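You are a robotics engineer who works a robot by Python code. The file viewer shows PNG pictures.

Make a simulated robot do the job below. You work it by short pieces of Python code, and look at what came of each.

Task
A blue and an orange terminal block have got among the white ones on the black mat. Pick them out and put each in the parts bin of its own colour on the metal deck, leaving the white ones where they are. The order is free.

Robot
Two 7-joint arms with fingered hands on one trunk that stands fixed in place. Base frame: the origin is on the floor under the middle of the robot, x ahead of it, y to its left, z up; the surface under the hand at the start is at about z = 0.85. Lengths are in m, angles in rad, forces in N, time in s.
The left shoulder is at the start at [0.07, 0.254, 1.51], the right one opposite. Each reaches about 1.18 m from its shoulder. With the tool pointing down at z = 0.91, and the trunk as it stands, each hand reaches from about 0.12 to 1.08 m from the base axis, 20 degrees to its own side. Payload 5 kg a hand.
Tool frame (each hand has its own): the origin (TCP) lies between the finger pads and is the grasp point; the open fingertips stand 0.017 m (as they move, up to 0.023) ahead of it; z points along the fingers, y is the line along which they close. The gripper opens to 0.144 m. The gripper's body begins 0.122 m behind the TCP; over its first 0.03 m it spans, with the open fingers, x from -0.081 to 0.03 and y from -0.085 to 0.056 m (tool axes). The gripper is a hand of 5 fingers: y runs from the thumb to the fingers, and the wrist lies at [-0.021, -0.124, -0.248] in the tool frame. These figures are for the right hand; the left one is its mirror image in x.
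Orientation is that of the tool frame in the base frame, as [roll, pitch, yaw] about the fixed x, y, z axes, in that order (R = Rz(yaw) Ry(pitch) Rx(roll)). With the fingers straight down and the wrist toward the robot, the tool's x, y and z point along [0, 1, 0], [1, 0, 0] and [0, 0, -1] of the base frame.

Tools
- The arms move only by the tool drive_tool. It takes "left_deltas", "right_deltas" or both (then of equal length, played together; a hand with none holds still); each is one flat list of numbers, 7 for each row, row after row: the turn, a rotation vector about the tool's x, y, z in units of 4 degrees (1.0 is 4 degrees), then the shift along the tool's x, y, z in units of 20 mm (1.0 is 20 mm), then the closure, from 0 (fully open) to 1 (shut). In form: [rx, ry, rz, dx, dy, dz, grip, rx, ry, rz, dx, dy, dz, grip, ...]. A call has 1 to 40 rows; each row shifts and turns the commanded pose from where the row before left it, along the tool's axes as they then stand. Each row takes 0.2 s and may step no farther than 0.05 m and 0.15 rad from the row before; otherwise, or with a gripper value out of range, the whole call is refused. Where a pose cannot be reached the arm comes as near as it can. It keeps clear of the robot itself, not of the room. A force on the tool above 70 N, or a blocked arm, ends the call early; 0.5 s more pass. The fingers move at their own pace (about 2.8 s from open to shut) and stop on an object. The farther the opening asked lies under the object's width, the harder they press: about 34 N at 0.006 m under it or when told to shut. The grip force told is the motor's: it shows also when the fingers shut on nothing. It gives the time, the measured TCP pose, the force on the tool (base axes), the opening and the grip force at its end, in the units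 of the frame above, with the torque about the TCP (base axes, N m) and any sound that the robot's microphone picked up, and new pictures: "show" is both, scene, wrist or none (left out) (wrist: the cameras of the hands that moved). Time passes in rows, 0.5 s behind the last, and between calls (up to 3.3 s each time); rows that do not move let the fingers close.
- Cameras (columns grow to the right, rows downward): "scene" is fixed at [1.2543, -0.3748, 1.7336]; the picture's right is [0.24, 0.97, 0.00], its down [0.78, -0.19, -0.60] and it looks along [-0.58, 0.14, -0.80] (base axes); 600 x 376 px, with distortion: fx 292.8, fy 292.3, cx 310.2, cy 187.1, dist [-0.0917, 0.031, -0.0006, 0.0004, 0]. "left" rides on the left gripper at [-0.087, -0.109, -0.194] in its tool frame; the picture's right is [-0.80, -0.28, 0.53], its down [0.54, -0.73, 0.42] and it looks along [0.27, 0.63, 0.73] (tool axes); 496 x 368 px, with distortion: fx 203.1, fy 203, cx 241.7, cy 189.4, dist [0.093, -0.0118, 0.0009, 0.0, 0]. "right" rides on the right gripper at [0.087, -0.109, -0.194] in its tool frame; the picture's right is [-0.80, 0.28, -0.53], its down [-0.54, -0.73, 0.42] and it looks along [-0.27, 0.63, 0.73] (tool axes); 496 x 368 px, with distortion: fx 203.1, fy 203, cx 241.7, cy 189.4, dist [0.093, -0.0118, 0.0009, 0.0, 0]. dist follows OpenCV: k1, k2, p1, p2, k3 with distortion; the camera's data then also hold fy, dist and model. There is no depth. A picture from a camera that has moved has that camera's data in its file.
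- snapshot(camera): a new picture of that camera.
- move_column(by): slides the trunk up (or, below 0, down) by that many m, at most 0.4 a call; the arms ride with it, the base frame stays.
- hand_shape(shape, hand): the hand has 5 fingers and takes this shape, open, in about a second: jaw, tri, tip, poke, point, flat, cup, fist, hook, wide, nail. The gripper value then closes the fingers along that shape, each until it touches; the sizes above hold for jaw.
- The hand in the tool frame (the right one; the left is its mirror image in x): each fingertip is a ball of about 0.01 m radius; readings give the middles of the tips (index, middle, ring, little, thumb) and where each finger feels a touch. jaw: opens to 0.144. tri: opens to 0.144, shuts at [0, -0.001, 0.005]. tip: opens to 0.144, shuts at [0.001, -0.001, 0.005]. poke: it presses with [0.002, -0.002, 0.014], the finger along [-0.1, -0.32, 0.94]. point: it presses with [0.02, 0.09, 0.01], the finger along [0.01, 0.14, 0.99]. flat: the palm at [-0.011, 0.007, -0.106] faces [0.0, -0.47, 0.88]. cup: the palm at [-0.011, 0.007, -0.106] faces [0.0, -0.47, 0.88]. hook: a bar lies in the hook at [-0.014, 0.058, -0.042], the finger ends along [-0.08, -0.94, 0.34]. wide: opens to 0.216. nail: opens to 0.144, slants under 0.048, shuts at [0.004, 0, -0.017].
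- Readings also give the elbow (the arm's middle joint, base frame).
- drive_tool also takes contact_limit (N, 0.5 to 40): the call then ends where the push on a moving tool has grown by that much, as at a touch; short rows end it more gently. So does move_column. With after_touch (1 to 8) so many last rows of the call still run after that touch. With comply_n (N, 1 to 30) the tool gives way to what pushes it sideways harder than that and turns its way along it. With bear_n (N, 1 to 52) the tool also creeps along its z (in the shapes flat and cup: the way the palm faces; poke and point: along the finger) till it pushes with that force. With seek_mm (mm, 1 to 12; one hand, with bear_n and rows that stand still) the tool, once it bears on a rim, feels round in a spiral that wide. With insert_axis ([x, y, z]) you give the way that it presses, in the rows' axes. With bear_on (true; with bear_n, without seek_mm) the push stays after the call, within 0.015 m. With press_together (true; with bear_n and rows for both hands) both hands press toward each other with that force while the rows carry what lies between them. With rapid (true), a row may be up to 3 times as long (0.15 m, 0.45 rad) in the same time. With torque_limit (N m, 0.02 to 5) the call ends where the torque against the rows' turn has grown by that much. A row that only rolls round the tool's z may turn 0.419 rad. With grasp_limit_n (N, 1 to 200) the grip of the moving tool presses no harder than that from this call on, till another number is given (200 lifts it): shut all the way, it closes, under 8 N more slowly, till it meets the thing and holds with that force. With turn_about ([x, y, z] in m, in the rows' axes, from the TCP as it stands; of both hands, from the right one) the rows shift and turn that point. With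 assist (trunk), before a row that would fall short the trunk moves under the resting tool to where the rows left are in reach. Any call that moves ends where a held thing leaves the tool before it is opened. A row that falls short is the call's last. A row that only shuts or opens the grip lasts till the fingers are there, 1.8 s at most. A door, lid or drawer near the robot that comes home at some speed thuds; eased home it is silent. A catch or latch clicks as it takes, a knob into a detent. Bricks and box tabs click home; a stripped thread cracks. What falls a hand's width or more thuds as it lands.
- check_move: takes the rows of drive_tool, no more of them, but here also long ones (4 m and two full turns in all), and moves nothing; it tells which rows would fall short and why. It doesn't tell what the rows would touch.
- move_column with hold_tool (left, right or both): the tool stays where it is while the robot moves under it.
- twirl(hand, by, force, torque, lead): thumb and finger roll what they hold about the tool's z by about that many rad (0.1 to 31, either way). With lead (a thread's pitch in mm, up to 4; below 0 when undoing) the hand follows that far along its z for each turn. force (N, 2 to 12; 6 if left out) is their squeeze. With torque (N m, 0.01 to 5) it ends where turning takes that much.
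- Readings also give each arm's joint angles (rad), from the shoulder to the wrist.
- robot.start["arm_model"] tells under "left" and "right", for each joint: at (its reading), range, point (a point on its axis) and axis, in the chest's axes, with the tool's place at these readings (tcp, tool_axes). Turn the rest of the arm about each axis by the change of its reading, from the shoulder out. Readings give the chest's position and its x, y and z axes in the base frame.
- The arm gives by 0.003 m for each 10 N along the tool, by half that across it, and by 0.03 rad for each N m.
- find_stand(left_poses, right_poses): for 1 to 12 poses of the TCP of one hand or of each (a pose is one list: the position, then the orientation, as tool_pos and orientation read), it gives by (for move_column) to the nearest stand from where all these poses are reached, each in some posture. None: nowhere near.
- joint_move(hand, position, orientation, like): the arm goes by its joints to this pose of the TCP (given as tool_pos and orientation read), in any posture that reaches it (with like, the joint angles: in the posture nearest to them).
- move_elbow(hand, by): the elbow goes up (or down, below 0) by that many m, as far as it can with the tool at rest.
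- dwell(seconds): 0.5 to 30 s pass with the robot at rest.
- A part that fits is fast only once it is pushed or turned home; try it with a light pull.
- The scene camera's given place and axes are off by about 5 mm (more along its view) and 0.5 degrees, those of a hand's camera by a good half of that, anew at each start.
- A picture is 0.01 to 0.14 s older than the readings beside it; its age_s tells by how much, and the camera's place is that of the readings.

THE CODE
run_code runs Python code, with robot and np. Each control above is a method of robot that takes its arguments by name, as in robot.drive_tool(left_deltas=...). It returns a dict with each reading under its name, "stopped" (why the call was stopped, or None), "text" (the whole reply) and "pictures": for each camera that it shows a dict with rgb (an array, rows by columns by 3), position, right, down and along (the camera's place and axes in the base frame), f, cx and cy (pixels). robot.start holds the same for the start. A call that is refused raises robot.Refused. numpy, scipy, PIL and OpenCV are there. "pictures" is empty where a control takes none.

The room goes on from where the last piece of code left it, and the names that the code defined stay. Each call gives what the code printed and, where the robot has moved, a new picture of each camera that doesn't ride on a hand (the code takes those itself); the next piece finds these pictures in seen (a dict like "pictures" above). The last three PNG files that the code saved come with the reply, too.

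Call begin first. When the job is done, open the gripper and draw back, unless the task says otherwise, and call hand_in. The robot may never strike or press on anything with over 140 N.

Request:
begin()

```text
The code runs in /workdir/runs/start0.
time: 0.0
left_tool_pos: [0.7062, 0.2526, 1.0492]
left_orientation: [-3.139, -0.002, 1.57]
left_wrist_force: [-0.1, 0.2, -0.1]
left_wrist_torque: [0.0, -0.02, 0.04]
left_grip_width: 0.1435
left_gripper_force: 0.1
left_shape: jaw
left_fingertips: [[-0.0084, 0.0808, 0.0048], [0.0161, 0.0826, 0.0065], [0.0398, 0.0835, -0.0004], [0.0611, 0.0793, -0.0256], [-0.0003, -0.0827, 0.003]]
left_joint angles: [0.461, 0.723, -0.62, 1.99, 0.442, -1.386, 0.745]
left_elbow: [0.2568, 0.549, 1.1971]
right_tool_pos: [0.5191, -0.4627, 1.1934]
right_orientation: [-3.14, 0.0, 1.569]
right_wrist_force: [0.4, -0.3, -0.1]
right_wrist_torque: [0.01, 0.03, 0.03]
right_grip_width: 0.1434
right_gripper_force: 0.1
right_shape: jaw
right_fingertips: [[0.0088, 0.0807, 0.0054], [-0.0166, 0.0823, 0.0062], [-0.0386, 0.0824, 0.0007], [-0.0609, 0.08, -0.0268], [0.0002, -0.084, 0.0032]]
right_joint angles: [-0.173, 0.841, 0.419, 2.386, 0.866, -1.585, 0.365]
right_elbow: [0.0492, -0.6138, 1.2084]
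trunk travel left (down, up): [-0.607, 0.333]
chest position: [0.0059, -0.0007, 1.509]
chest axes: [[1.0, 0.0, -0.0038], [0.0, 1.0, 0.0007], [0.0038, -0.0007, 1.0]]
at 0 s; pictures: scene
```

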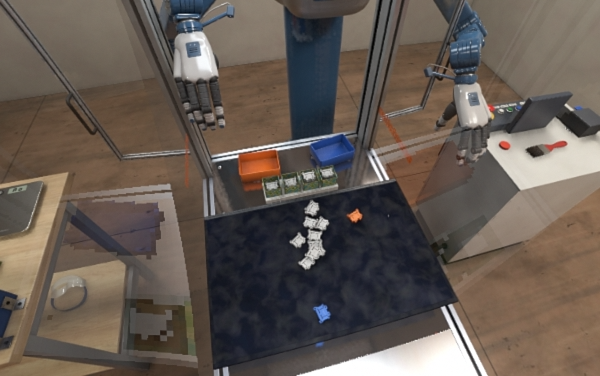

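```python
import numpy as np, cv2
from PIL import Image
print(robot.start.keys())
print({k:v for k,v in robot.start.items() if k not in('pictures','text')})
s=robot.snapshot(camera='scene')
print(s.keys())
P=s['pictures']['scene']
print({k:v for k,v in P.items() if k!='rgb'})
def save(rgb,name,scale=2,crop=None):
    im=Image.fromarray(rgb)
    if crop: im=im.crop(crop)
    im=im.resize((int(im.width*scale),int(im.height*scale)),Image.LANCZOS)
    im.save(name)
save(P['rgb'],'scene.png',4,(180,100,480,376))
L=robot.snapshot(camera='left')['pictures']['left']
R=robot.snapshot(camera='right')['pictures']['right']
save(L['rgb'],'left.png');save(R['rgb'],'right.png')
print({k:v for k,v in L.items() if k!='rgb'})
print({k:v for k,v in R.items() if k!='rgb'})
```

```text
dict_keys(['stopped', 'text', 'time', 'left_tool_pos', 'left_orientation', 'left_wrist_force', 'left_wrist_torque', 'left_grip_width', 'left_gripper_force', 'left_shape', 'left_fingertips', 'left_joint angles', 'left_elbow', 'right_tool_pos', 'right_orientation', 'right_wrist_force', 'right_wrist_torque', 'right_grip_width', 'right_gripper_force', 'right_shape', 'right_fingertips', 'right_joint angles', 'right_elbow', 'trunk travel left (down, up)', 'chest position', 'chest axes', 'pictures', 'arm_model'])
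{'stopped': None, 'time': 0.0, 'left_tool_pos': [0.7062, 0.2526, 1.0492], 'left_orientation': [-3.139, -0.002, 1.57], 'left_wrist_force': [-0.1, 0.2, -0.1], 'left_wrist_torque': [0.0, -0.02, 0.04], 'left_grip_width': 0.1435, 'left_gripper_force': 0.1, 'left_shape': 'jaw', 'left_fingertips': [[-0.0084, 0.0808, 0.0048], [0.0161, 0.0826, 0.0065], [0.0398, 0.0835, -0.0004], [0.0611, 0.0793, -0.0256], [-0.0003, -0.0827, 0.003]], 'left_joint angles': [0.461, 0.723, -0.62, 1.99, 0.442, -1.386, 0.745], 'left_elbow': [0.2568, 0.549, 1.1971], 'right_tool_pos': [0.5191, -0.4627, 1.1934], 'right_orientation': [-3.14, 0.0, 1.569], 'right_wrist_force': [0.4, -0.3, -0.1], 'right_wrist_torque': [0.01, 0.03, 0.03], 'right_grip_width': 0.1434, 'right_gripper_force': 0.1, 'right_shape': 'jaw', 'right_fingertips': [[0.0088, 0.0807, 0.0054], [-0.0166, 0.0823, 0.0062], [-0.0386, 0.0824, 0.0007], [-0.0609, 0.08, -0.0268], [0.0002, -0.084, 0.0032]], 'right_joint angles': [-0.173, 0.841, 0.419, 2.386, 0.866, -1.585, 0.365], 'right_elbow': [0.0492, -0.6138, 1.2084], 'trunk travel left (down, up)': [-0.607, 0.333], 'chest position': [0.0059, -0.0007, 1.509], 'chest axes': [[1.0, 0.0, -0.0038], [0.0, 1.0, 0.0007], [0.0038, -0.0007, 1.0]], 'arm_model': {'left': {'at': [0.46042, 0.72274, -0.61872, 1.9895, 0.44244, -1.38614, 0.74491], 'range': [[-1.15192, 2.96706], [-0.40143, 2.56563], [-2.56563, 2.56563], [0.03491, 2.51327], [-2.86234, 2.86234], [-2.00713, 2.00713], [-3.00197, 3.00197]], 'point': [[0.0642, 0.1728, 0.0006], [0.0642, 0.2548, 0.0005], [0.1114, 0.3476, -0.0937], [0.253, 0.5488, -0.3128], [0.3715, 0.4718, -0.2936], [0.573, 0.2761, -0.2075], [0.6064, 0.2761, -0.2512]], 'axis': [[0.0, -1.0, 0.0007], [0.8942, 0.0003, 0.4477], [-0.3358, -0.6609, 0.6711], [-0.2774, -0.6115, -0.741], [-0.6859,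 0.6661, -0.2929], [-0.5387, -0.7354, -0.411], [-0.6069, 0.0003, 0.7948]], 'slides': [False, False, False, False, False, False, False], 'tcp': [0.6989, 0.2547, -0.4549], 'tool_axes': [[-0.0002, 1.0, -0.0005], [1.0, 0.0002, 0.0064], [0.0064, -0.0005, -1.0]]}, 'right': {'at': [-0.17331, 0.84073, 0.41923, 2.38604, 0.86568, -1.58441, 0.36408], 'range': [[-1.15192, 2.96706], [-0.40143, 2.56563], [-2.56563, 2.56563], [0.03491, 2.51327], [-2.86234, 2.86234], [-2.00713, 2.00713], [-3.00197, 3.00197]], 'point': [[0.0642, -0.1706, 0.0008], [0.0642, -0.2526, 0.0009], [0.0484, -0.3573, -0.0914], [0.045, -0.6111, -0.3015], [0.1682, -0.5867, -0.2337], [0.3839, -0.482, -0.064], [0.4173, -0.482, -0.1078]], 'axis': [[0.0, -1.0, 0.0007], [-0.9857, 0.0001, 0.1687], [-0.1125, -0.7456, -0.6569], [-0.2864, -0.6087, 0.7399], [0.7343, 0.3566, 0.5776], [0.283, -0.9342, 0.217], [0.6069, -0.0007, -0.7947]], 'slides': [False, False, False, False, False, False, False], 'tcp': [0.5098, -0.4609, -0.3115], 'tool_axes': [[0.0, 1.0, -0.0009], [1.0, 0.0, 0.0064], [0.0064, -0.0009, -1.0]]}}}
dict_keys(['stopped', 'text', 'taken', 'pictures'])
{'position': array([ 1.2543, -0.3748,  1.7336]), 'right': array([0.2378, 0.9713, 0.    ]), 'down': array([ 0.7794, -0.1908, -0.5967]), 'along': array([-0.5796,  0.1419, -0.8024]), 'f': 292.8, 'cx': 310.2, 'cy': 187.1, 'fy': 292.3, 'dist': array([-0.0917,  0.031 , -0.0006,  0.0004,  0.    ]), 'model': 'radial', 'age_s': 0.04}
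{'position': array([0.5984, 0.1672, 1.2427]), 'right': array([-0.2865, -0.7953, -0.5343]), 'down': array([-0.7261,  0.5441, -0.4205]), 'along': array([ 0.6251,  0.2674, -0.7333]), 'f': 203.1, 'cx': 241.7, 'cy': 189.4, 'fy': 203.0, 'dist': array([ 0.093 , -0.0118,  0.0009,  0.    ,  0.    ]), 'model': 'radial', 'age_s': 0.045}
{'position': array([ 0.4088, -0.375 ,  1.3875]), 'right': array([ 0.2844, -0.7961,  0.5341]), 'down': array([-0.7257, -0.5429, -0.4227]), 'along': array([ 0.6265, -0.2674, -0.7321]), 'f': 203.1, 'cx': 241.7, 'cy': 189.4, 'fy': 203.0, 'dist': array([ 0.093 , -0.0118,  0.0009,  0.    ,  0.    ]), 'model': 'radial', 'age_s': 0.03}
at 0 s; pictures: scene.png, left.png, right.png
```

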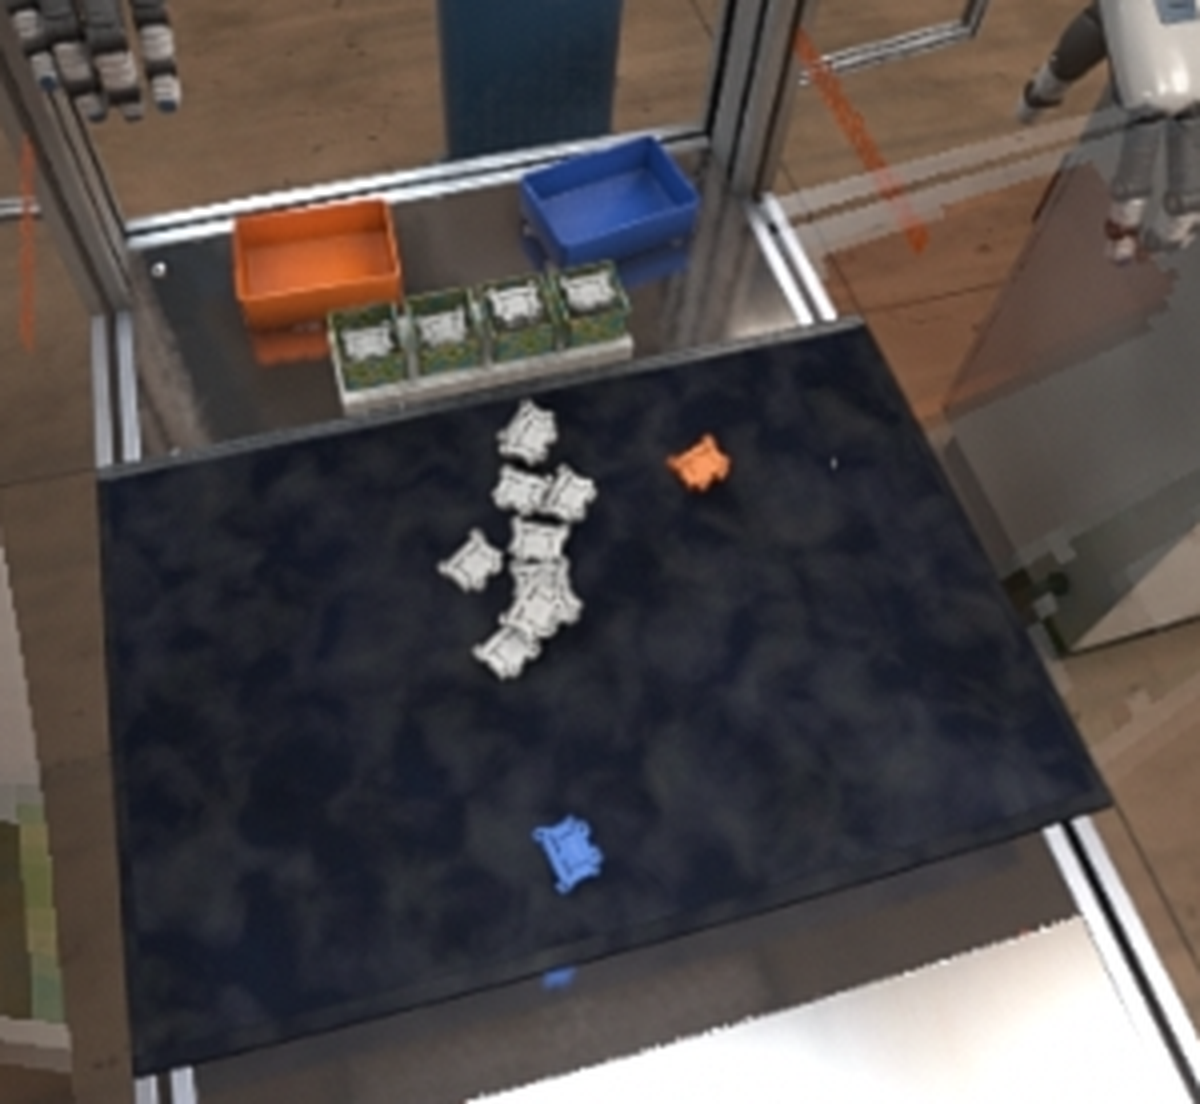

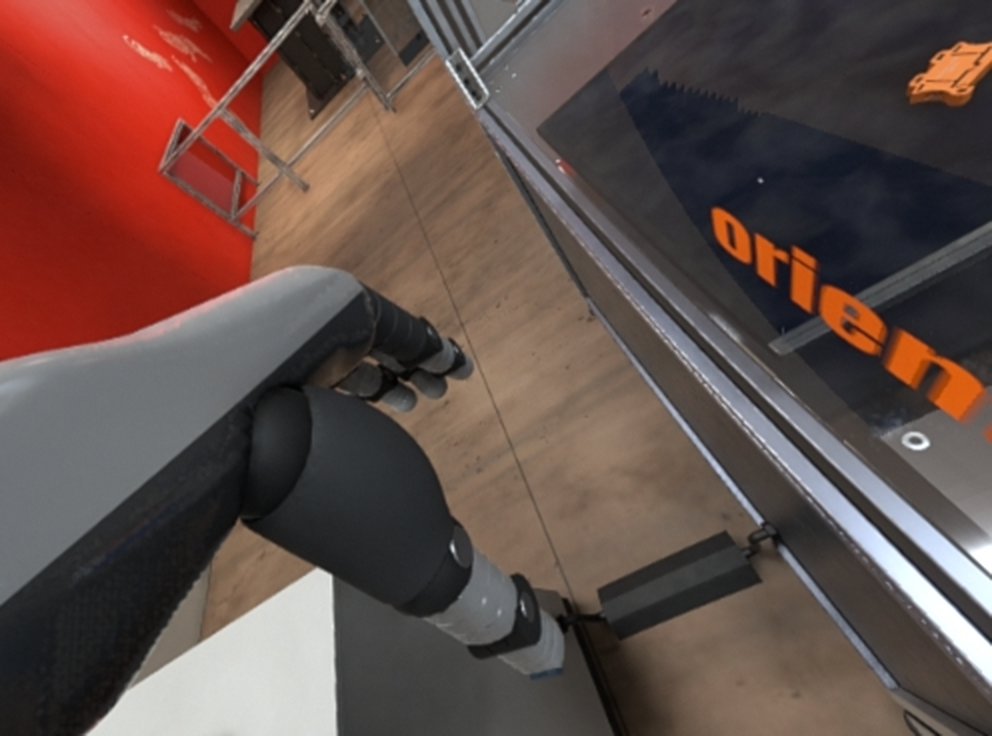

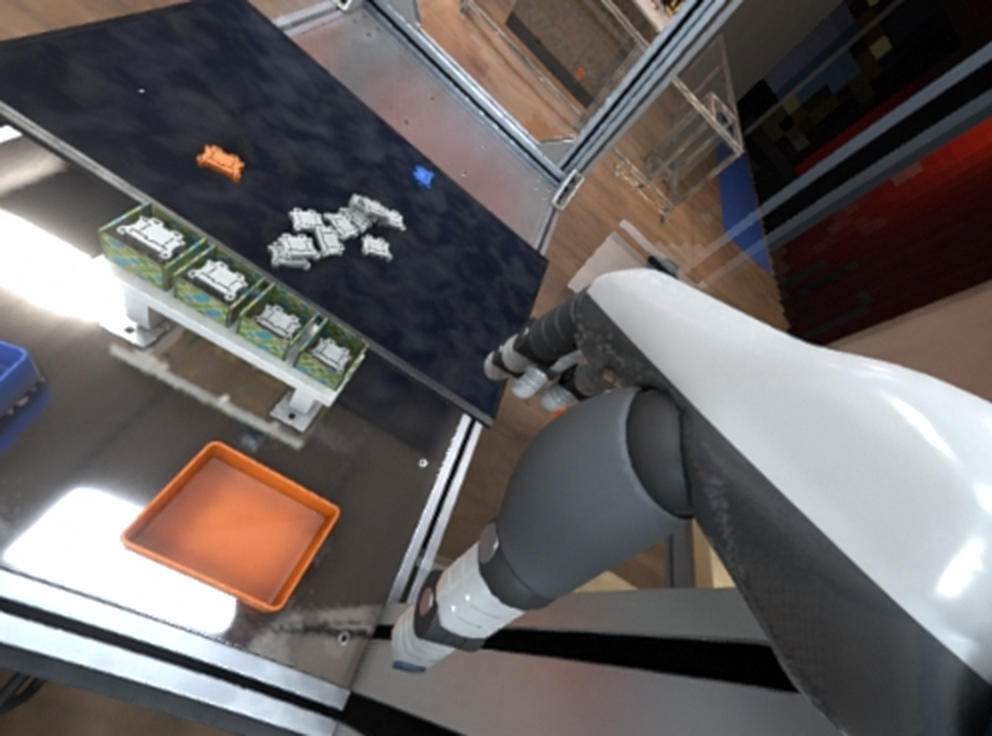

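```python
save(P['rgb'],'scene.png',3)
save(P['rgb'],'scene2.png',5,(120,0,420,230))
def ray(C,u,v):
    K=np.array([[C['f'],0,C['cx']],[0,C.get('fy',C['f']),C['cy']],[0,0,1]])
    x,y=cv2.undistortPointsIter(np.array([[[u,v]]],float),K,np.array(C['dist']),None,None,(3,100,1e-10))[0,0]
    d=C['along']+x*C['right']+y*C['down']
    return C['position'],d/np.linalg.norm(d)
def onz(C,u,v,z):
    p,d=ray(C,u,v); return p+d*(z-p[2])/d[2]
def proj(C,X):
    X=np.atleast_2d(np.array(X,float))-C['position']
    c=np.stack([X@C['right'],X@C['down'],X@C['along']],1)
    K=np.array([[C['f'],0,C['cx']],[0,C.get('fy',C['f']),C['cy']],[0,0,1]])
    return cv2.projectPoints(c,np.zeros(3),np.zeros(3),K,np.array(C['dist']))[0][:,0]
def tri(*obs):
    A=np.zeros((3,3));b=np.zeros(3);rs=[]
    for C,u,v in obs:
        p,d=ray(C,u,v);M=np.eye(3)-np.outer(d,d);A+=M;b+=M@p;rs.append((p,M))
    X=np.linalg.solve(A,b)
    return X.round(4),[round(float(np.linalg.norm(M@(X-p))),4) for p,M in rs]
S=lambda x,y:(P,180+x/4,100+y/4)
RR=lambda x,y:(R,x/2,y/2)
LL=lambda x,y:(L,x/2,y/2)
print('orange',tri(S(700,463),RR(220,162),LL(950,72)))
print('blue',tri(S(568,853),RR(424,177)))
print('white',tri(S(472,563),RR(377,246)))
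print('matcorner near right',tri(S(100,480),RR(495,425)))
print('matcorner far right',tri(S(135,1075),RR(547,260)))
print('orange bin corners',tri(S(245,305),RR(340,510)),tri(S(402,272),RR(215,442)),tri(S(388,199),RR(122,540)),tri(S(233,217),RR(275,612)))
print('rack',tri(S(588,290),RR(152,236)),tri(S(368,342),RR(332,352)))
```

```text
orange (array([ 0.836 , -0.1166,  0.9463]), [0.0123, 0.0012, 0.0117])
blue (array([ 1.0869, -0.299 ,  0.9518]), [0.0039, 0.0039])
white (array([ 0.873 , -0.3133,  0.9546]), [0.005, 0.005])
matcorner near right (array([ 0.7307, -0.5836,  0.9421]), [0.0035, 0.0035])
matcorner far right (array([ 1.1518, -0.5779,  0.9447]), [0.0062, 0.0062])
orange bin corners (array([ 0.5466, -0.4559,  0.9023]), [0.0052, 0.0052]) (array([ 0.5497, -0.3119,  0.9127]), [0.003, 0.003]) (array([ 0.4523, -0.3085,  0.9101]), [0.0029, 0.0029]) (array([ 0.4434, -0.4518,  0.9119]), [0.0088, 0.0088])
rack (array([ 0.6676, -0.1699,  0.9869]), [0.0046, 0.0046]) (array([ 0.6697, -0.3533,  0.9745]), [0.0063, 0.0063])
at 0 s; pictures: scene.png, scene2.png
```

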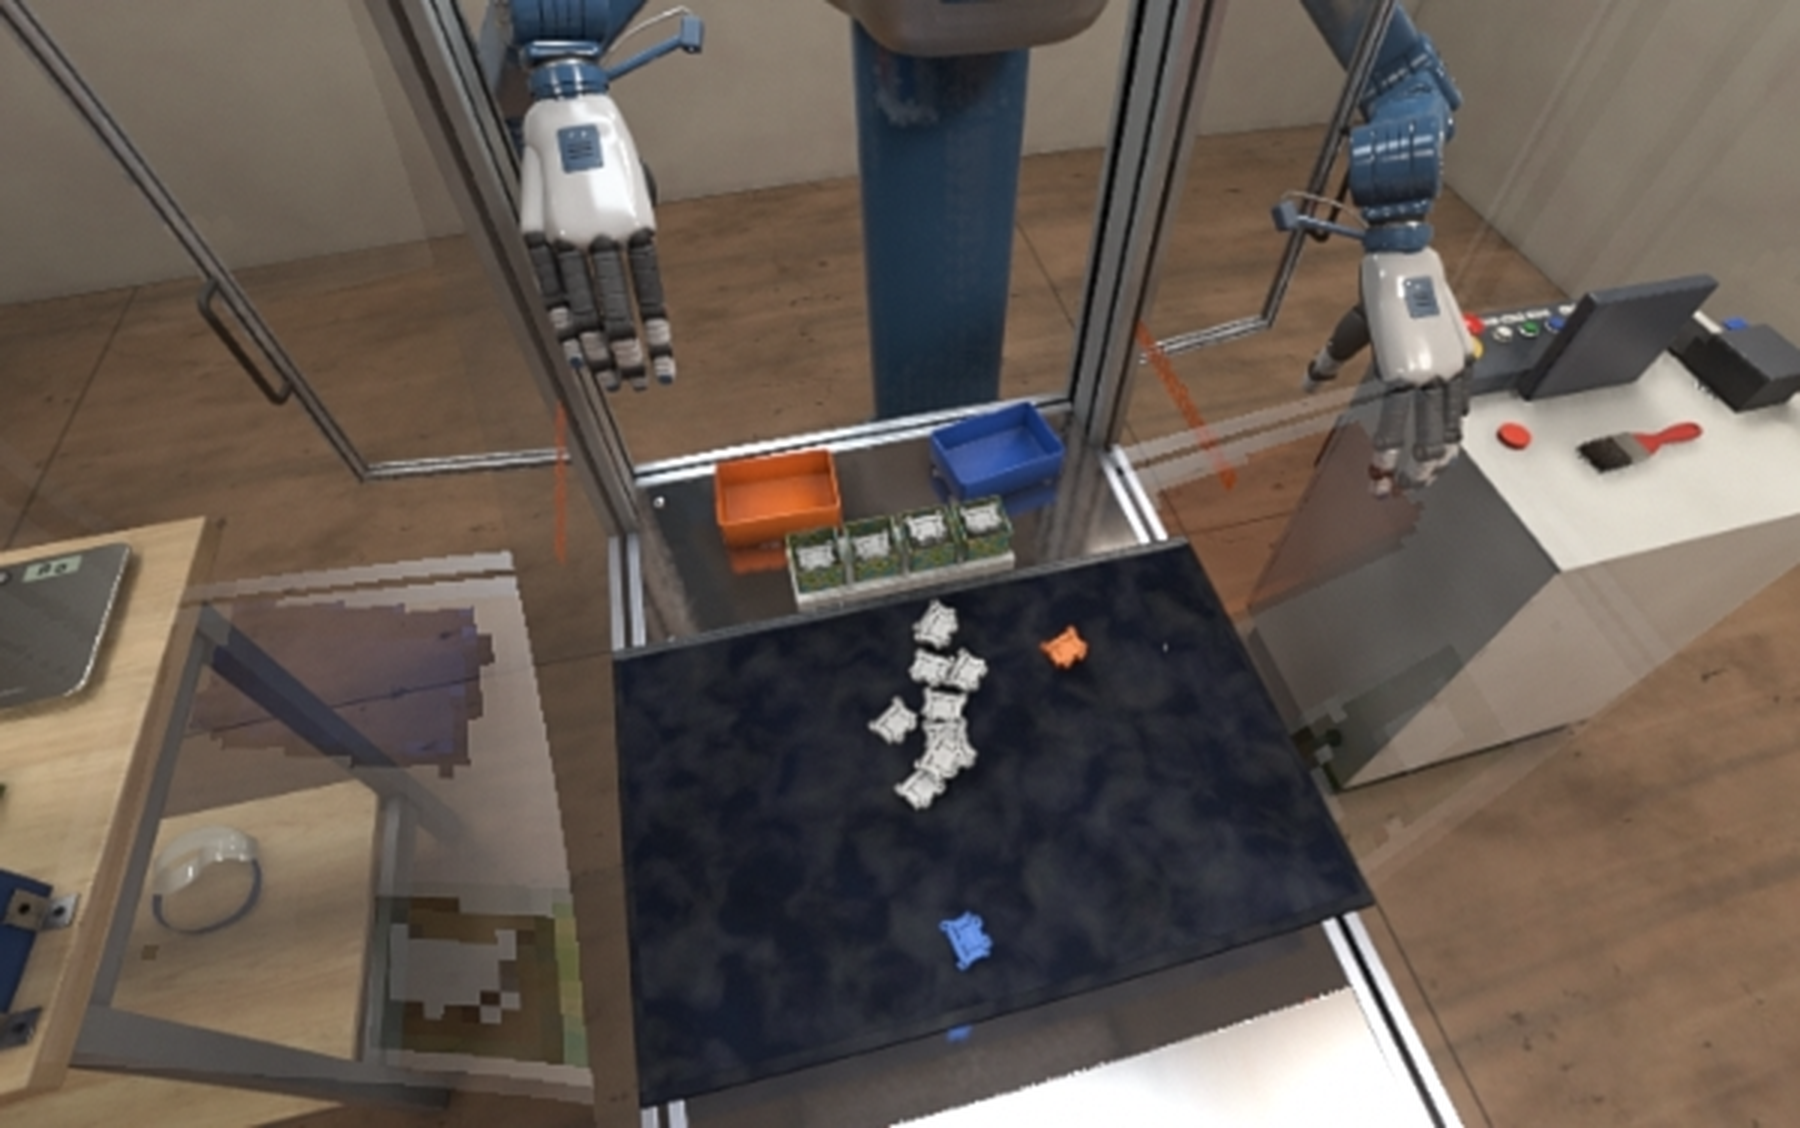

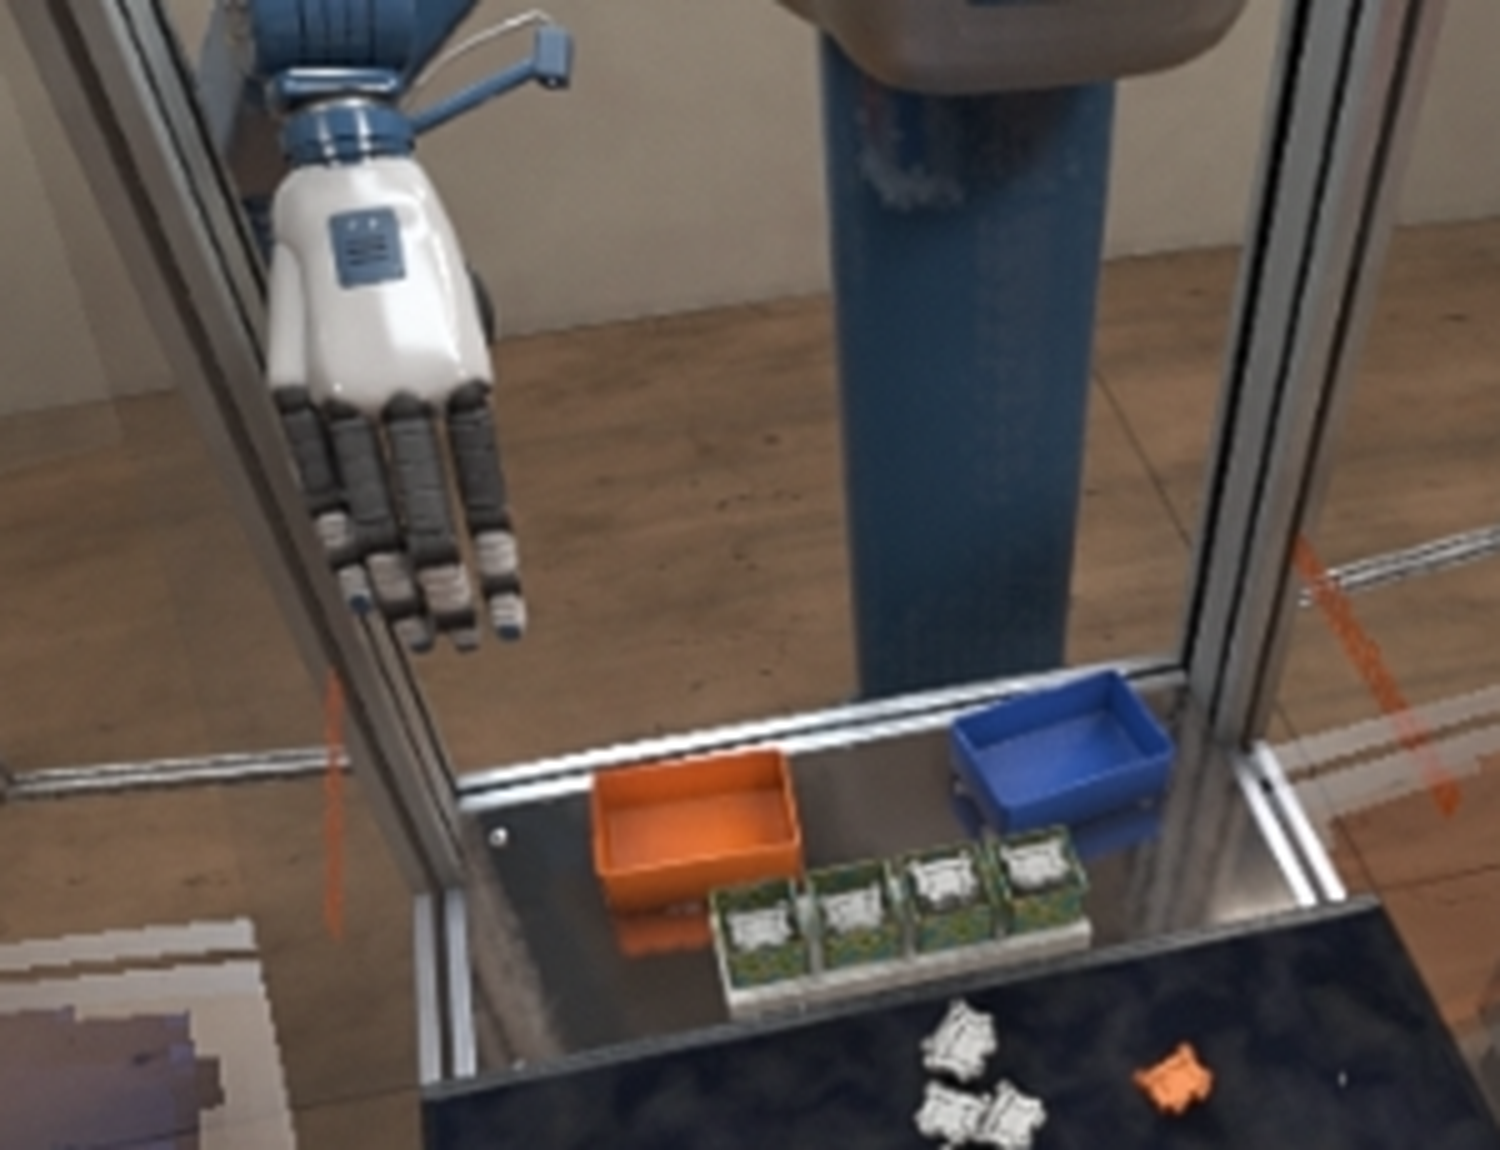

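```python
from scipy.spatial.transform import Rotation as Rot
S3=lambda x,y:(P,x/3,y/3)
S5=lambda x,y:(P,120+x/5,y/5)
for n,pt in dict(rpost_in_front=(462,805),rpost_in_back=(465,890),rpost_out_back=(418,895),lpost_in_front=(1185,680),lpost_in_back=(1235,755),lpost_out_back=(1262,742),sill_out_l=(1185,660),sill_out_r=(455,775)).items():
    print(n,onz(*S5(*pt),0.86).round(3))
for n,pt in dict(b1=(950,720),b2=(1115,670),b3=(1172,745),b4=(1003,805)).items():
    print(n,onz(*S5(*pt),0.91).round(3))
for n,pt in dict(m1=(100,480),m2=(862,320),m3=(1110,808),m4=(135,1075)).items():
    print(n,onz(*S(*pt),0.945).round(3))
print('orange',onz(*S(700,463),0.953),'blue',onz(*S(568,853),0.953))
for pose in ([1.087,-0.299,0.95,-3.14,0,1.57],[0.83,-0.11,0.95,-3.14,0,1.57],[0.5,-0.38,0.9,-3.14,0,1.57],[0.5,-0.05,0.9,-3.14,0,1.57]):
    print(robot.find_stand(right_poses=[pose])['text'])
```

```text
rpost_in_front [ 0.402 -0.572  0.86 ]
rpost_in_back [ 0.492 -0.573  0.86 ]
rpost_out_back [ 0.488 -0.609  0.86 ]
lpost_in_front [0.405 0.04  0.86 ]
lpost_in_back [0.499 0.051 0.86 ]
lpost_out_back [0.49  0.078 0.86 ]
sill_out_l [0.381 0.049 0.86 ]
sill_out_r [ 0.367 -0.576  0.86 ]
b1 [ 0.453 -0.179  0.91 ]
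b2 [ 0.429 -0.035  0.91 ]
b3 [ 0.52  -0.018  0.91 ]
b4 [ 0.55  -0.162  0.91 ]
m1 [ 0.731 -0.586  0.945]
m2 [0.725 0.057 0.945]
m3 [1.15  0.055 0.945]
m4 [ 1.151 -0.584  0.945]
orange [ 0.83142603 -0.12805027  0.953     ] blue [ 1.08745075 -0.30304951  0.953     ]
by: None
by: 0.0
by: 0.0
by: 0.0
at 0 s; pictures: scene
```

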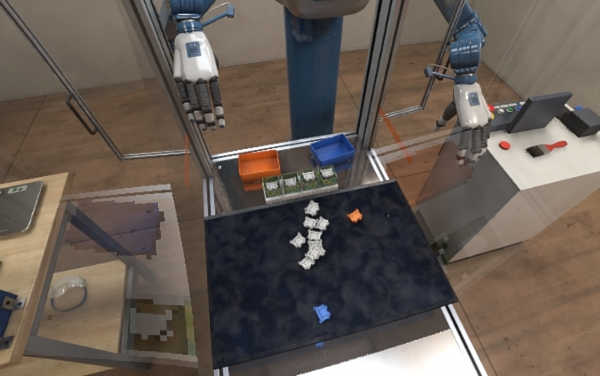

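```python
AM=robot.start['arm_model']['right']
def fk(q,chest=None,axes=None):
    chest=np.array(robot.start['chest position'] if chest is None else chest)
    A=np.array(robot.start['chest axes'] if axes is None else axes).T
    Rm=np.eye(3);t=np.zeros(3);pts=[]
    for i in range(7):
        p=np.array(AM['point'][i]);a=np.array(AM['axis'][i]);a/=np.linalg.norm(a)
        pts.append(Rm@p+t)
        Ri=Rot.from_rotvec(a*(q[i]-AM['at'][i])).as_matrix()
        t=t+Rm@(p-Ri@p);Rm=Rm@Ri
    tcp=Rm@np.array(AM['tcp'])+t
    Rt=Rm@np.array(AM['tool_axes']).T
    return chest+A@tcp,A@Rt,[chest+A@p for p in pts]
p,Rt,pts=fk(robot.start['right_joint angles'])
print(p,Rt.round(3),np.array(pts).round(3))
R0=np.array([[0,1,0],[1,0,0],[0,0,-1.]])
def ori(yaw=0,tilt=0,side=0,spin=0):
    # yaw about base z, tilt: fingers lean forward (away from the wrist), side: lean about tool y
    return Rot.from_euler('z',yaw,degrees=True).as_matrix()@Rot.from_euler('y',-tilt,degrees=True).as_matrix()@Rot.from_euler('x',side,degrees=True).as_matrix()@R0@Rot.from_euler('z',spin,degrees=True).as_matrix()
def rpy(M): return Rot.from_matrix(M).as_euler('xyz').tolist()
print(ori(0,20).round(2))
for yaw in (-45,-20,0,20,45):
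    print(yaw,[(t,robot.find_stand(right_poses=[[1.087,-0.301,0.955]+rpy(ori(yaw,t))])['text']) for t in (0,5,10,15,20,30)])
```

```text
[ 0.51445456 -0.46131295  1.19527211] [[ 0.001  1.     0.002]
 [ 1.    -0.001  0.   ]
 [ 0.     0.002 -1.   ]] [[ 0.07  -0.171  1.509]
 [ 0.07  -0.253  1.509]
 [ 0.054 -0.358  1.417]
 [ 0.05  -0.612  1.207]
 [ 0.173 -0.587  1.274]
 [ 0.39  -0.483  1.443]
 [ 0.423 -0.483  1.399]]
[[ 0.    0.94  0.34]
 [ 1.    0.    0.  ]
 [ 0.    0.34 -0.94]]
-45 [(0, 'by: None'), (5, 'by: None'), (10, 'by: None'), (15, 'by: None'), (20, 'by: None'), (30, 'by: -0.3')]
-20 [(0, 'by: None'), (5, 'by: None'), (10, 'by: -0.3'), (15, 'by: -0.3'), (20, 'by: -0.3'), (30, 'by: -0.3')]
0 [(0, 'by: None'), (5, 'by: None'), (10, 'by: -0.3'), (15, 'by: -0.3'), (20, 'by: -0.3'), (30, 'by: -0.3')]
20 [(0, 'by: None'), (5, 'by: None'), (10, 'by: None'), (15, 'by: None'), (20, 'by: -0.3'), (30, 'by: -0.3')]
45 [(0, 'by: None'), (5, 'by: None'), (10, 'by: None'), (15, 'by: None'), (20, 'by: None'), (30, 'by: None')]
at 0 s; pictures: scene
```

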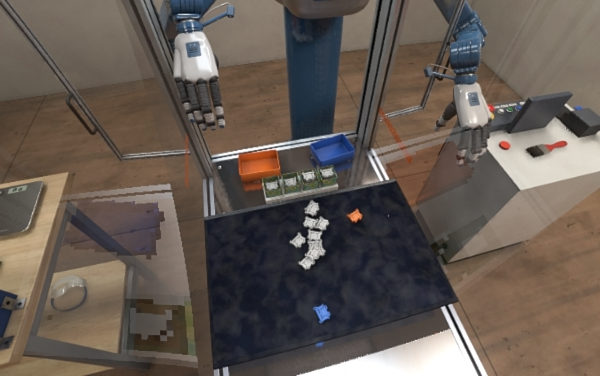

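```python
for z in (0.86,0.9,0.95):
    print(z,'Ldoor',onz(*S3(1145,355),z).round(3),onz(*S3(1275,322),z).round(3),'Rdoor',onz(*S3(568,458),z).round(3),onz(*S3(365,474),z).round(3))
for z in (0.75,0.85,0.95):
    print(z,'console',onz(*S3(1560,570),z).round(3),onz(*S3(1460,440),z).round(3), onz(*S3(1470,325),z).round(3))
last=robot.start
grip=0.0
def pose(r=None,h='right'):
    r=r or last
    return np.array(r[h+'_tool_pos']),Rot.from_euler('xyz',r[h+'_orientation']).as_matrix()
def rows_to(p1,R1=None,g=None,step=0.02,astep=0.08,start=None,h='right',minrows=1):
    p0,Ra=start if start is not None else pose(h=h)
    p1=np.array(p1,float);R1=Ra if R1 is None else R1
    rv=Rot.from_matrix(Ra.T@R1).as_rotvec()
    n=max(minrows,int(np.ceil(np.linalg.norm(p1-p0)/step)),int(np.ceil(np.linalg.norm(rv)/astep)))
    rows=[];Rk=Ra
    for k in range(n):
        d=Rk.T@(p1-p0)/n
        rows+=list(np.degrees(rv/n)/4)+list(d/0.02)+[grip if g is None else g]
        Rk=Rk@Rot.from_rotvec(rv/n).as_matrix()
    return [float(x) for x in rows]
def clear(r=None):
    r=r or last
    p,Rt,pts=fk(r['right_joint angles'],r['chest position'],r['chest axes'])
    chain=[pts[1],pts[3],pts[4],pts[5],pts[6],p]
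    X=np.concatenate([np.linspace(a,b,20) for a,b in zip(chain,chain[1:])])
    dr=np.hypot(np.maximum(0.36-X[:,0],0),np.maximum(X[:,1]+0.57,0)).min()
    dl=np.hypot(np.maximum(0.36-X[:,0],0),np.maximum(0.04-X[:,1],0)).min()
    return round(dr,3),round(dl,3)
def rep(r):
    global last
    last=r
    print('t',r['time'],'stop',r['stopped'],'pos',r['right_tool_pos'],'ori',r['right_orientation'],'F',r['right_wrist_force'],'w',r['right_grip_width'],'gf',r['right_gripper_force'],'elb',r['right_elbow'],'clear',clear(r),'chest',r['chest position'][2])
    for l in r['text'].split('\n'):
        if 'sound' in l or 'touch' in l or 'short' in l: print('   ',l)
    return r
def go(p1,R1=None,g=None,step=0.02,astep=0.08,**kw):
    global grip
    if g is not None: grip=g
    return rep(robot.drive_tool(right_deltas=rows_to(p1,R1,None,step,astep),**kw))
print(clear())
print(robot.check_move(right_deltas=rows_to([0.53,-0.30,1.2],ori()))['text'])
r=go([0.525,-0.38,1.2],ori(),contact_limit=10)
r=go([0.53,-0.28,1.2],ori())
print(r['text'])
R1=robot.snapshot(camera='right')['pictures']['right'];save(R1['rgb'],'right.png',3)
```

```text
0.86 Ldoor [0.321 0.189 0.86 ] [0.292 0.426 0.86 ] Rdoor [ 0.331 -0.665  0.86 ] [ 0.289 -0.949  0.86 ]
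0.9 Ldoor [0.363 0.163 0.9  ] [0.336 0.389 0.9  ] Rdoor [ 0.373 -0.652  0.9  ] [ 0.333 -0.923  0.9  ]
0.95 Ldoor [0.417 0.131 0.95 ] [0.391 0.343 0.95 ] Rdoor [ 0.426 -0.635  0.95 ] [ 0.388 -0.89   0.95 ]
0.75 console [0.776 0.678 0.75 ] [0.51  0.686 0.75 ] [0.255 0.884 0.75 ]
0.85 console [0.824 0.571 0.85 ] [0.586 0.578 0.85 ] [0.357 0.756 0.85 ]
0.95 console [0.873 0.464 0.95 ] [0.661 0.47  0.95 ] [0.458 0.628 0.95 ]
(np.float64(0.066), np.float64(0.412))
every row is in reach
right fingertips at the last pose, as now bent (base frame): [[0.609, -0.29, 1.195], [0.61, -0.315, 1.194], [0.611, -0.338, 1.2], [0.608, -0.36, 1.226], [0.445, -0.299, 1.197]]
t 4.7 stop None pos [0.5241, -0.379, 1.1989] ori [-3.14, -0.002, 1.569] F [0.3, 1.2, -0.1] w 0.1434 gf 0.1 elb [0.1006, -0.6096, 1.2074] clear (np.float64(0.106), np.float64(0.412)) chest 1.509
t 6.0 stop None pos [0.5301, -0.2997, 1.2004] ori [-3.14, 0.0, 1.569] F [-0.1, -0.2, -0.3] w 0.1434 gf 0.0 elb [0.1724, -0.5812, 1.1875] clear (np.float64(0.114), np.float64(0.339)) chest 1.5084
    right hand out of reach, approached as far as the arm can: row 5 (row 5: joint 4 at its end (1 is at the shoulder); short by 0.02 m and 0.0 rad)
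time: 6.0
left_tool_pos: [0.706, 0.2529, 1.049]
left_orientation: [-3.139, -0.002, 1.57]
left_wrist_force: [-0.2, 0.4, -0.1]
left_wrist_torque: [-0.01, -0.02, 0.01]
left_grip_width: 0.1435
left_gripper_force: 0.0
left_shape: jaw
left_fingertips: [[-0.0084, 0.0808, 0.0048], [0.0161, 0.0826, 0.0065], [0.0398, 0.0835, -0.0004], [0.0611, 0.0793, -0.0256], [-0.0003, -0.0827, 0.003]]
left_joint angles: [0.461, 0.723, -0.62, 1.991, 0.442, -1.388, 0.745]
left_elbow: [0.2568, 0.549, 1.1971]
right_tool_pos: [0.5301, -0.2997, 1.2004]
right_orientation: [-3.14, 0.0, 1.569]
right_wrist_force: [-0.1, -0.2, -0.3]
right_wrist_torque: [0.01, 0.01, 0.02]
right_grip_width: 0.1434
right_gripper_force: 0.0
right_shape: jaw
right_fingertips: [[0.0088, 0.0807, 0.0054], [-0.0166, 0.0823, 0.0062], [-0.0386, 0.0824, 0.0007], [-0.0609, 0.08, -0.0268], [0.0002, -0.084, 0.0032]]
right_joint angles: [0.206, 0.777, -0.127, 2.524, 0.63, -1.805, 0.696]
right_elbow: [0.1724, -0.5812, 1.1875]
right hand out of reach, approached as far as the arm can: row 5 (row 5: joint 4 at its end (1 is at the shoulder); short by 0.02 m and 0.0 rad)
right joints allow a turn about the tool's z of: [0.0, -4.189]
trunk travel left (down, up): [-0.607, 0.333]
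chest position: [0.0058, -0.0002, 1.5084]
chest axes: [[1.0, 0.0, -0.0041], [0.0, 1.0, 0.0002], [0.0041, -0.0002, 1.0]]
at 6 s; pictures: scene, right.png
```

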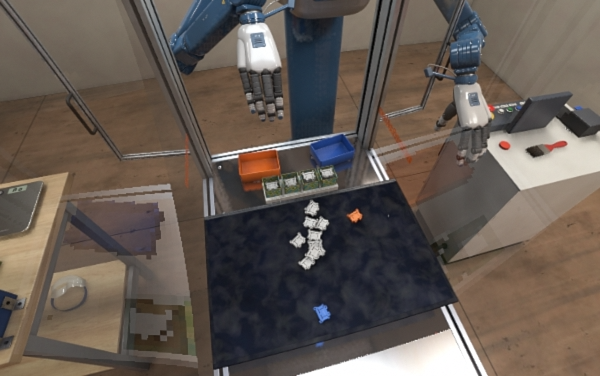

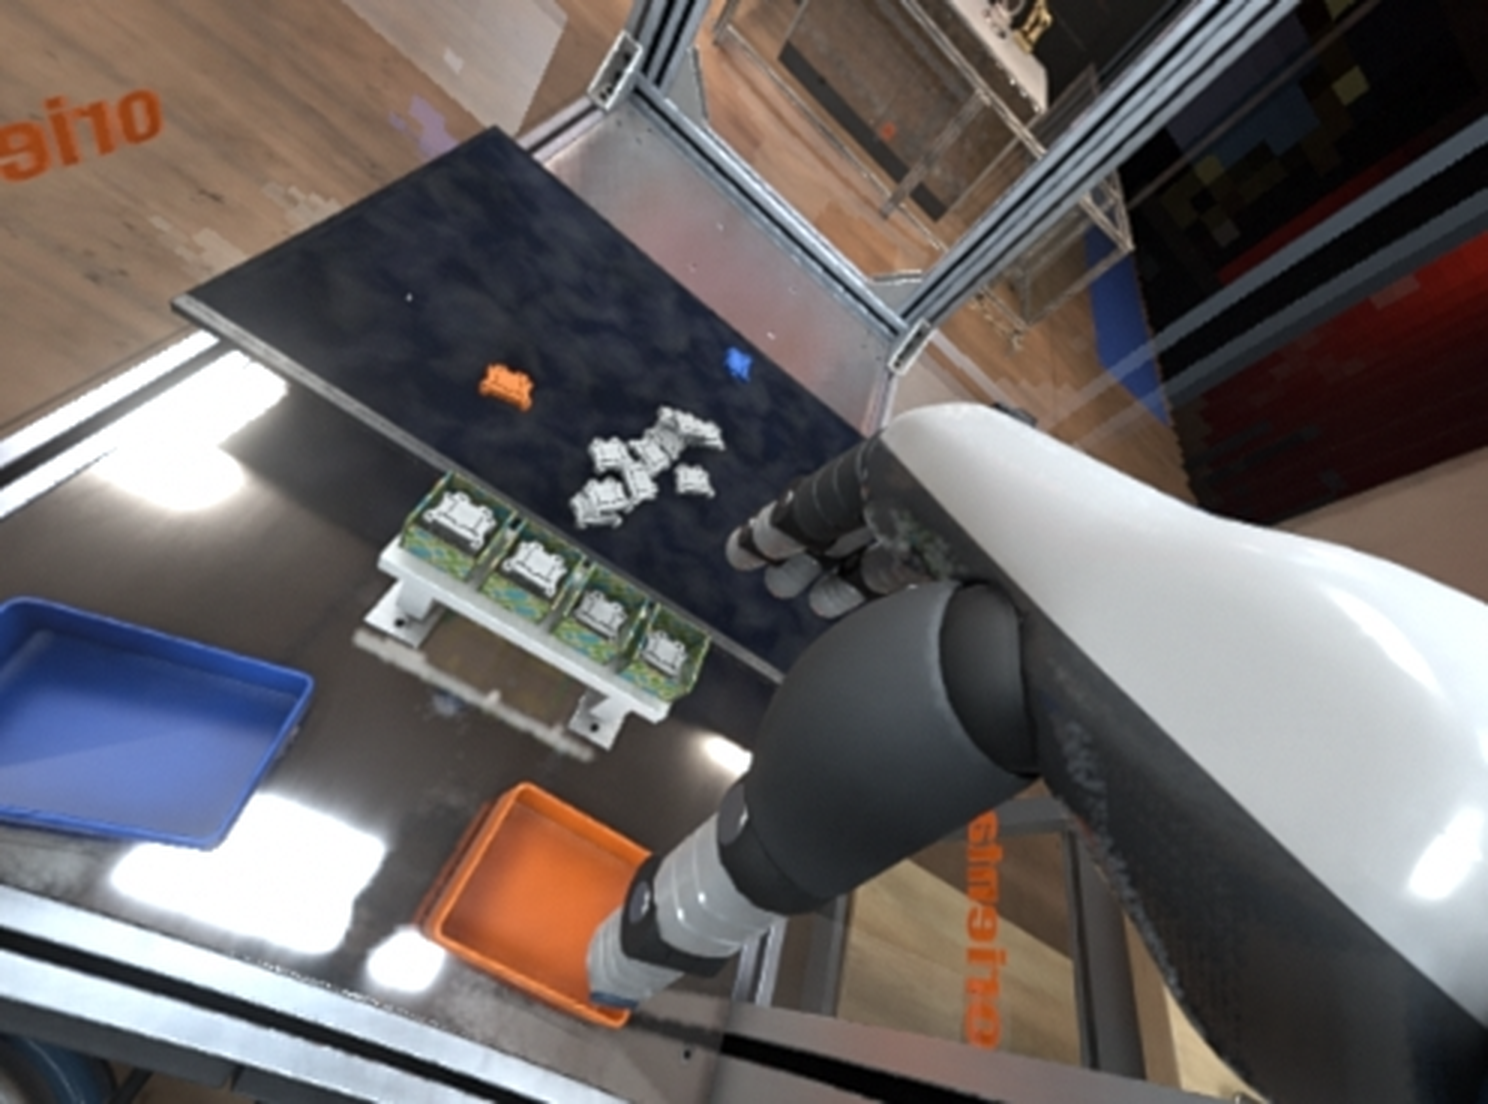

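```python
r=go([0.58,-0.26,1.15],ori())
r=rep(robot.hand_shape(shape='nail',hand='right'))
print(r['right_fingertips'])
r=go([0.63,-0.21,1.13],ori())
if clear()[0]>0.1:
    r=go([0.69,-0.18,1.11],ori())
print(r['right_joint angles'])
R2=robot.snapshot(camera='right')['pictures']['right'];save(R2['rgb'],'right.png',3)
```

```text
t 7.7 stop None pos [0.5799, -0.2593, 1.1496] ori [-3.138, 0.0, 1.569] F [0.5, 0.1, -0.1] w 0.1434 gf 0.0 elb [0.199, -0.5397, 1.1594] clear (np.float64(0.121), np.float64(0.298)) chest 1.5084
t 8.6 stop None pos [0.5799, -0.2591, 1.1498] ori [-3.137, -0.001, 1.577] F [0.1, 0.7, -0.2] w 0.1361 gf 0.0 elb [0.1987, -0.542, 1.1619] clear (np.float64(0.12), np.float64(0.299)) chest 1.5084
[[0.0006, 0.0815, 0.0039], [-0.0116, -0.0052, -0.0655], [-0.0358, -0.01, -0.0759], [-0.0521, -0.0128, -0.081], [0.0002, -0.084, 0.0032]]
t 10.6 stop None pos [0.6306, -0.2114, 1.1298] ori [3.14, 0.001, 1.573] F [-0.4, 0.1, -0.6] w 0.1366 gf 0.1 elb [0.248, -0.4936, 1.1457] clear (np.float64(0.13), np.float64(0.25)) chest 1.5092
t 11.9 stop None pos [0.6888, -0.1802, 1.1104] ori [-3.141, 0.002, 1.573] F [0.2, 0.7, 0.4] w 0.1366 gf 0.0 elb [0.2854, -0.4605, 1.1428] clear (np.float64(0.136), np.float64(0.22)) chest 1.5101
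[0.457, 0.487, -0.511, 2.094, 0.312, -1.667, 0.654]
at 12 s; pictures: scene, right.png
```

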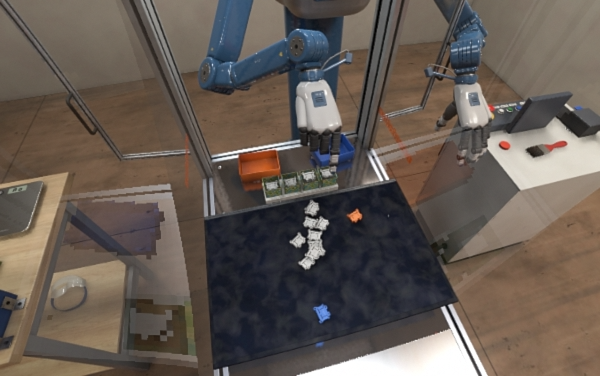

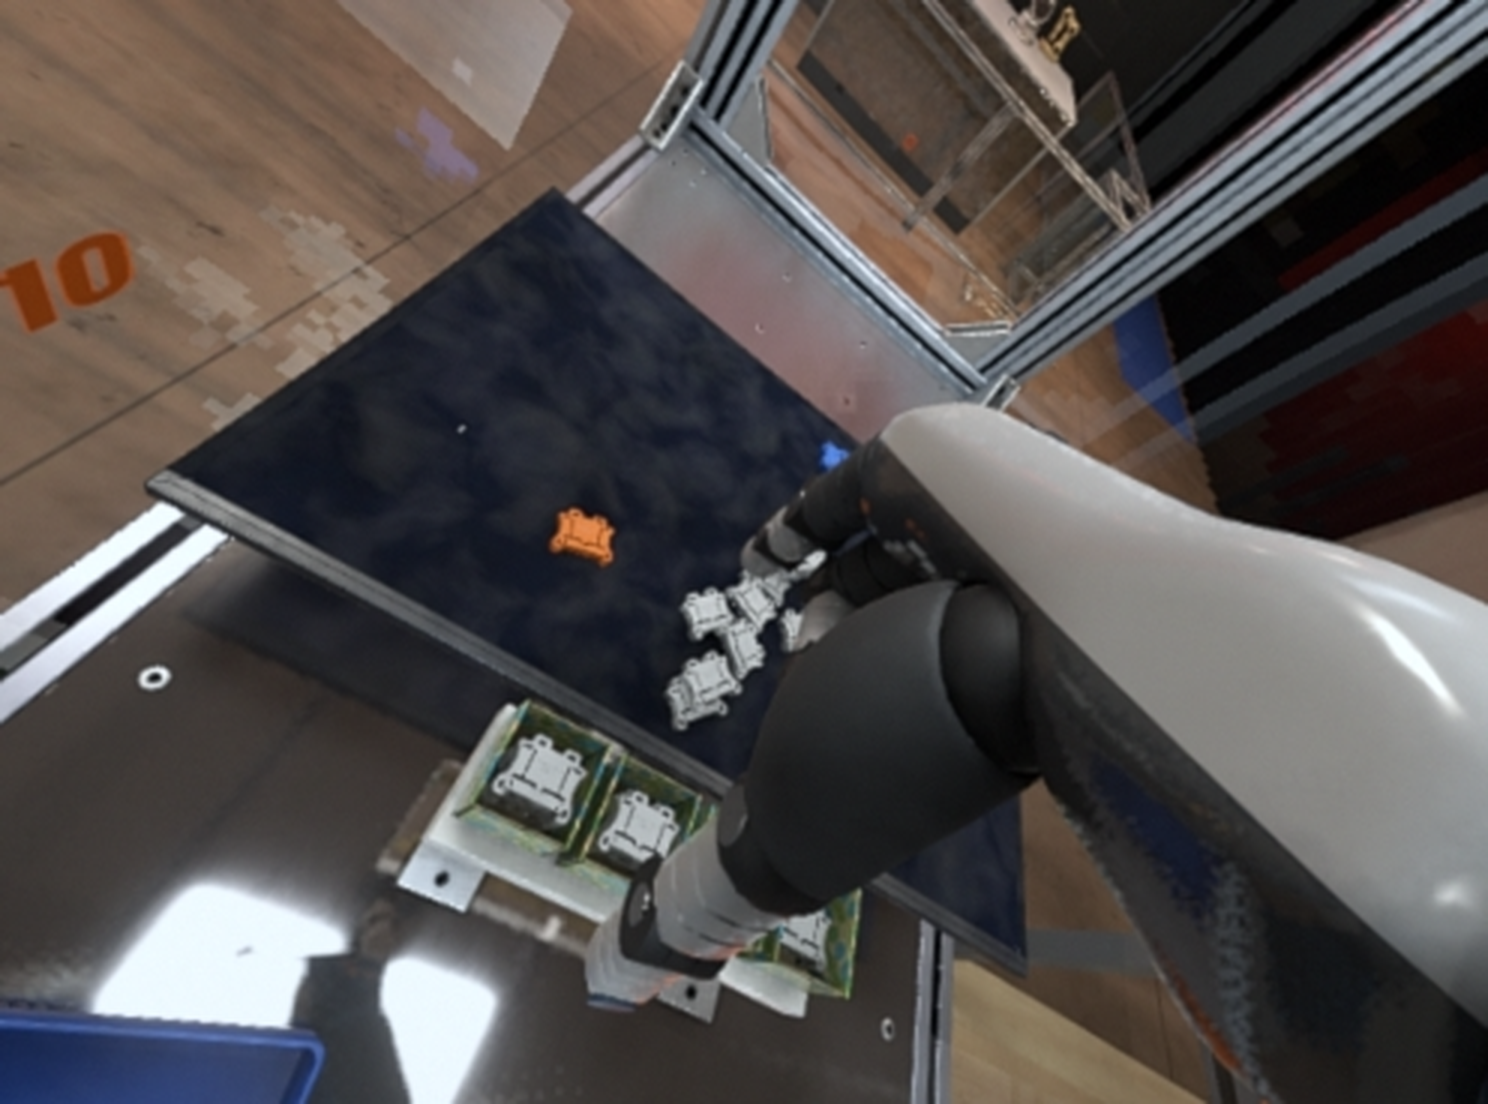

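```python
r=go([0.76,-0.15,1.08],ori(),g=0.55)
R3=robot.snapshot(camera='right')['pictures']['right']
r=go([0.82,-0.14,1.02],ori())
print(r['right_fingertips'],r['right_joint angles'])
R4=robot.snapshot(camera='right')['pictures']['right'];save(R4['rgb'],'right.png',3)
def mask(C,col):
    hsv=cv2.cvtColor(C['rgb'],cv2.COLOR_RGB2HSV).astype(int)
    if col=='o': return (hsv[...,0]<20)&(hsv[...,0]>4)&(hsv[...,1]>120)&(hsv[...,2]>130)
    return (hsv[...,0]>100)&(hsv[...,0]<120)&(hsv[...,1]>90)&(hsv[...,2]>120)
def blob(C,col,X):
    m=mask(C,col).astype(np.uint8);n,lab,st,ce=cv2.connectedComponentsWithStats(m)
    uv=proj(C,X)[0]
    i=1+np.argmin([np.linalg.norm(ce[i]-uv)+(1e3 if st[i,4]<15 else 0) for i in range(1,n)])
    return (C,*ce[i])
obs=[blob(C,'o',[0.83,-0.128,0.953]) for C in (R,R1,R2,R3,R4)]
print([o[1:] for o in obs]);print(tri(*obs)); print(tri(*obs,blob(P,'o',[0.83,-0.128,0.953])))
def ortho(C,c,z,half=0.05,n=800,name=None,grid=0.01):
    # picture up = +x, picture left = +y
    a=np.linspace(half,-half,n)
    X,Y=np.meshgrid(c[0]+a,c[1]+a,indexing='ij')
    uv=proj(C,np.stack([X.ravel(),Y.ravel(),np.full(X.size,z)],1)).reshape(n,n,2).astype(np.float32)
    im=cv2.remap(C['rgb'],uv[...,0],uv[...,1],cv2.INTER_CUBIC)
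    for v in np.arange(np.ceil((c[0]-half)/grid),(c[0]+half)/grid):
        k=int((c[0]+half-v*grid)/(2*half)*(n-1));cv2.line(im,(0,k),(15,k),(0,255,0),1);cv2.putText(im,'%.2f'%(v*grid),(18,k+4),0,0.45,(0,255,0))
    for v in np.arange(np.ceil((c[1]-half)/grid),(c[1]+half)/grid):
        k=int((c[1]+half-v*grid)/(2*half)*(n-1));cv2.line(im,(k,0),(k,15),(0,255,0),1);cv2.putText(im,'%.2f'%(v*grid),(k-22,30),0,0.45,(0,255,0))
    if name: Image.fromarray(im).save(name)
    return im
X=tri(*obs)[0]
Image.fromarray(np.hstack([ortho(C,X,X[2]+0.003,n=600) for C in (R3,R4,P)])).save('ortho.png')
```

```text
t 15.5 stop None pos [0.7627, -0.1505, 1.0811] ori [-3.141, -0.002, 1.565] F [1.0, -0.6, 0.5] w 0.0725 gf 0.2 elb [0.3225, -0.4166, 1.1492] clear (np.float64(0.161), np.float64(0.189)) chest 1.5085
t 17.1 stop None pos [0.8192, -0.1385, 1.0207] ori [-3.141, 0.004, 1.575] F [-0.5, 0.2, 0.9] w 0.0673 gf 16.4 elb [0.3393, -0.3852, 1.1473] clear (np.float64(0.186), np.float64(0.179)) chest 1.5085
[[0.0017, 0.0247, -0.0034], [-0.0115, -0.0048, -0.0811], [-0.035, -0.0086, -0.0915], [-0.0515, -0.0081, -0.0983], [0.0021, -0.0261, 0.0009]] [0.576, 0.33, -0.592, 1.632, 0.232, -1.388, 0.586]
[(np.float64(110.47916666666667), np.float64(80.19270833333333)), (np.float64(168.96598639455783), np.float64(127.85034013605443)), (np.float64(194.3179723502304), np.float64(177.83410138248848)), (np.float64(196.84158415841586), np.float64(207.24422442244224)), (np.float64(202.15478615071282), np.float64(227.67820773930754))]
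(array([ 0.8382, -0.1147,  0.9469]), [0.0004, 0.0004, 0.0017, 0.0006, 0.0017])
(array([ 0.8337, -0.1171,  0.9516]), [0.0005, 0.0017, 0.0018, 0.004, 0.0048, 0.0114])
at 17 s; pictures: scene, right.png, ortho.png
```

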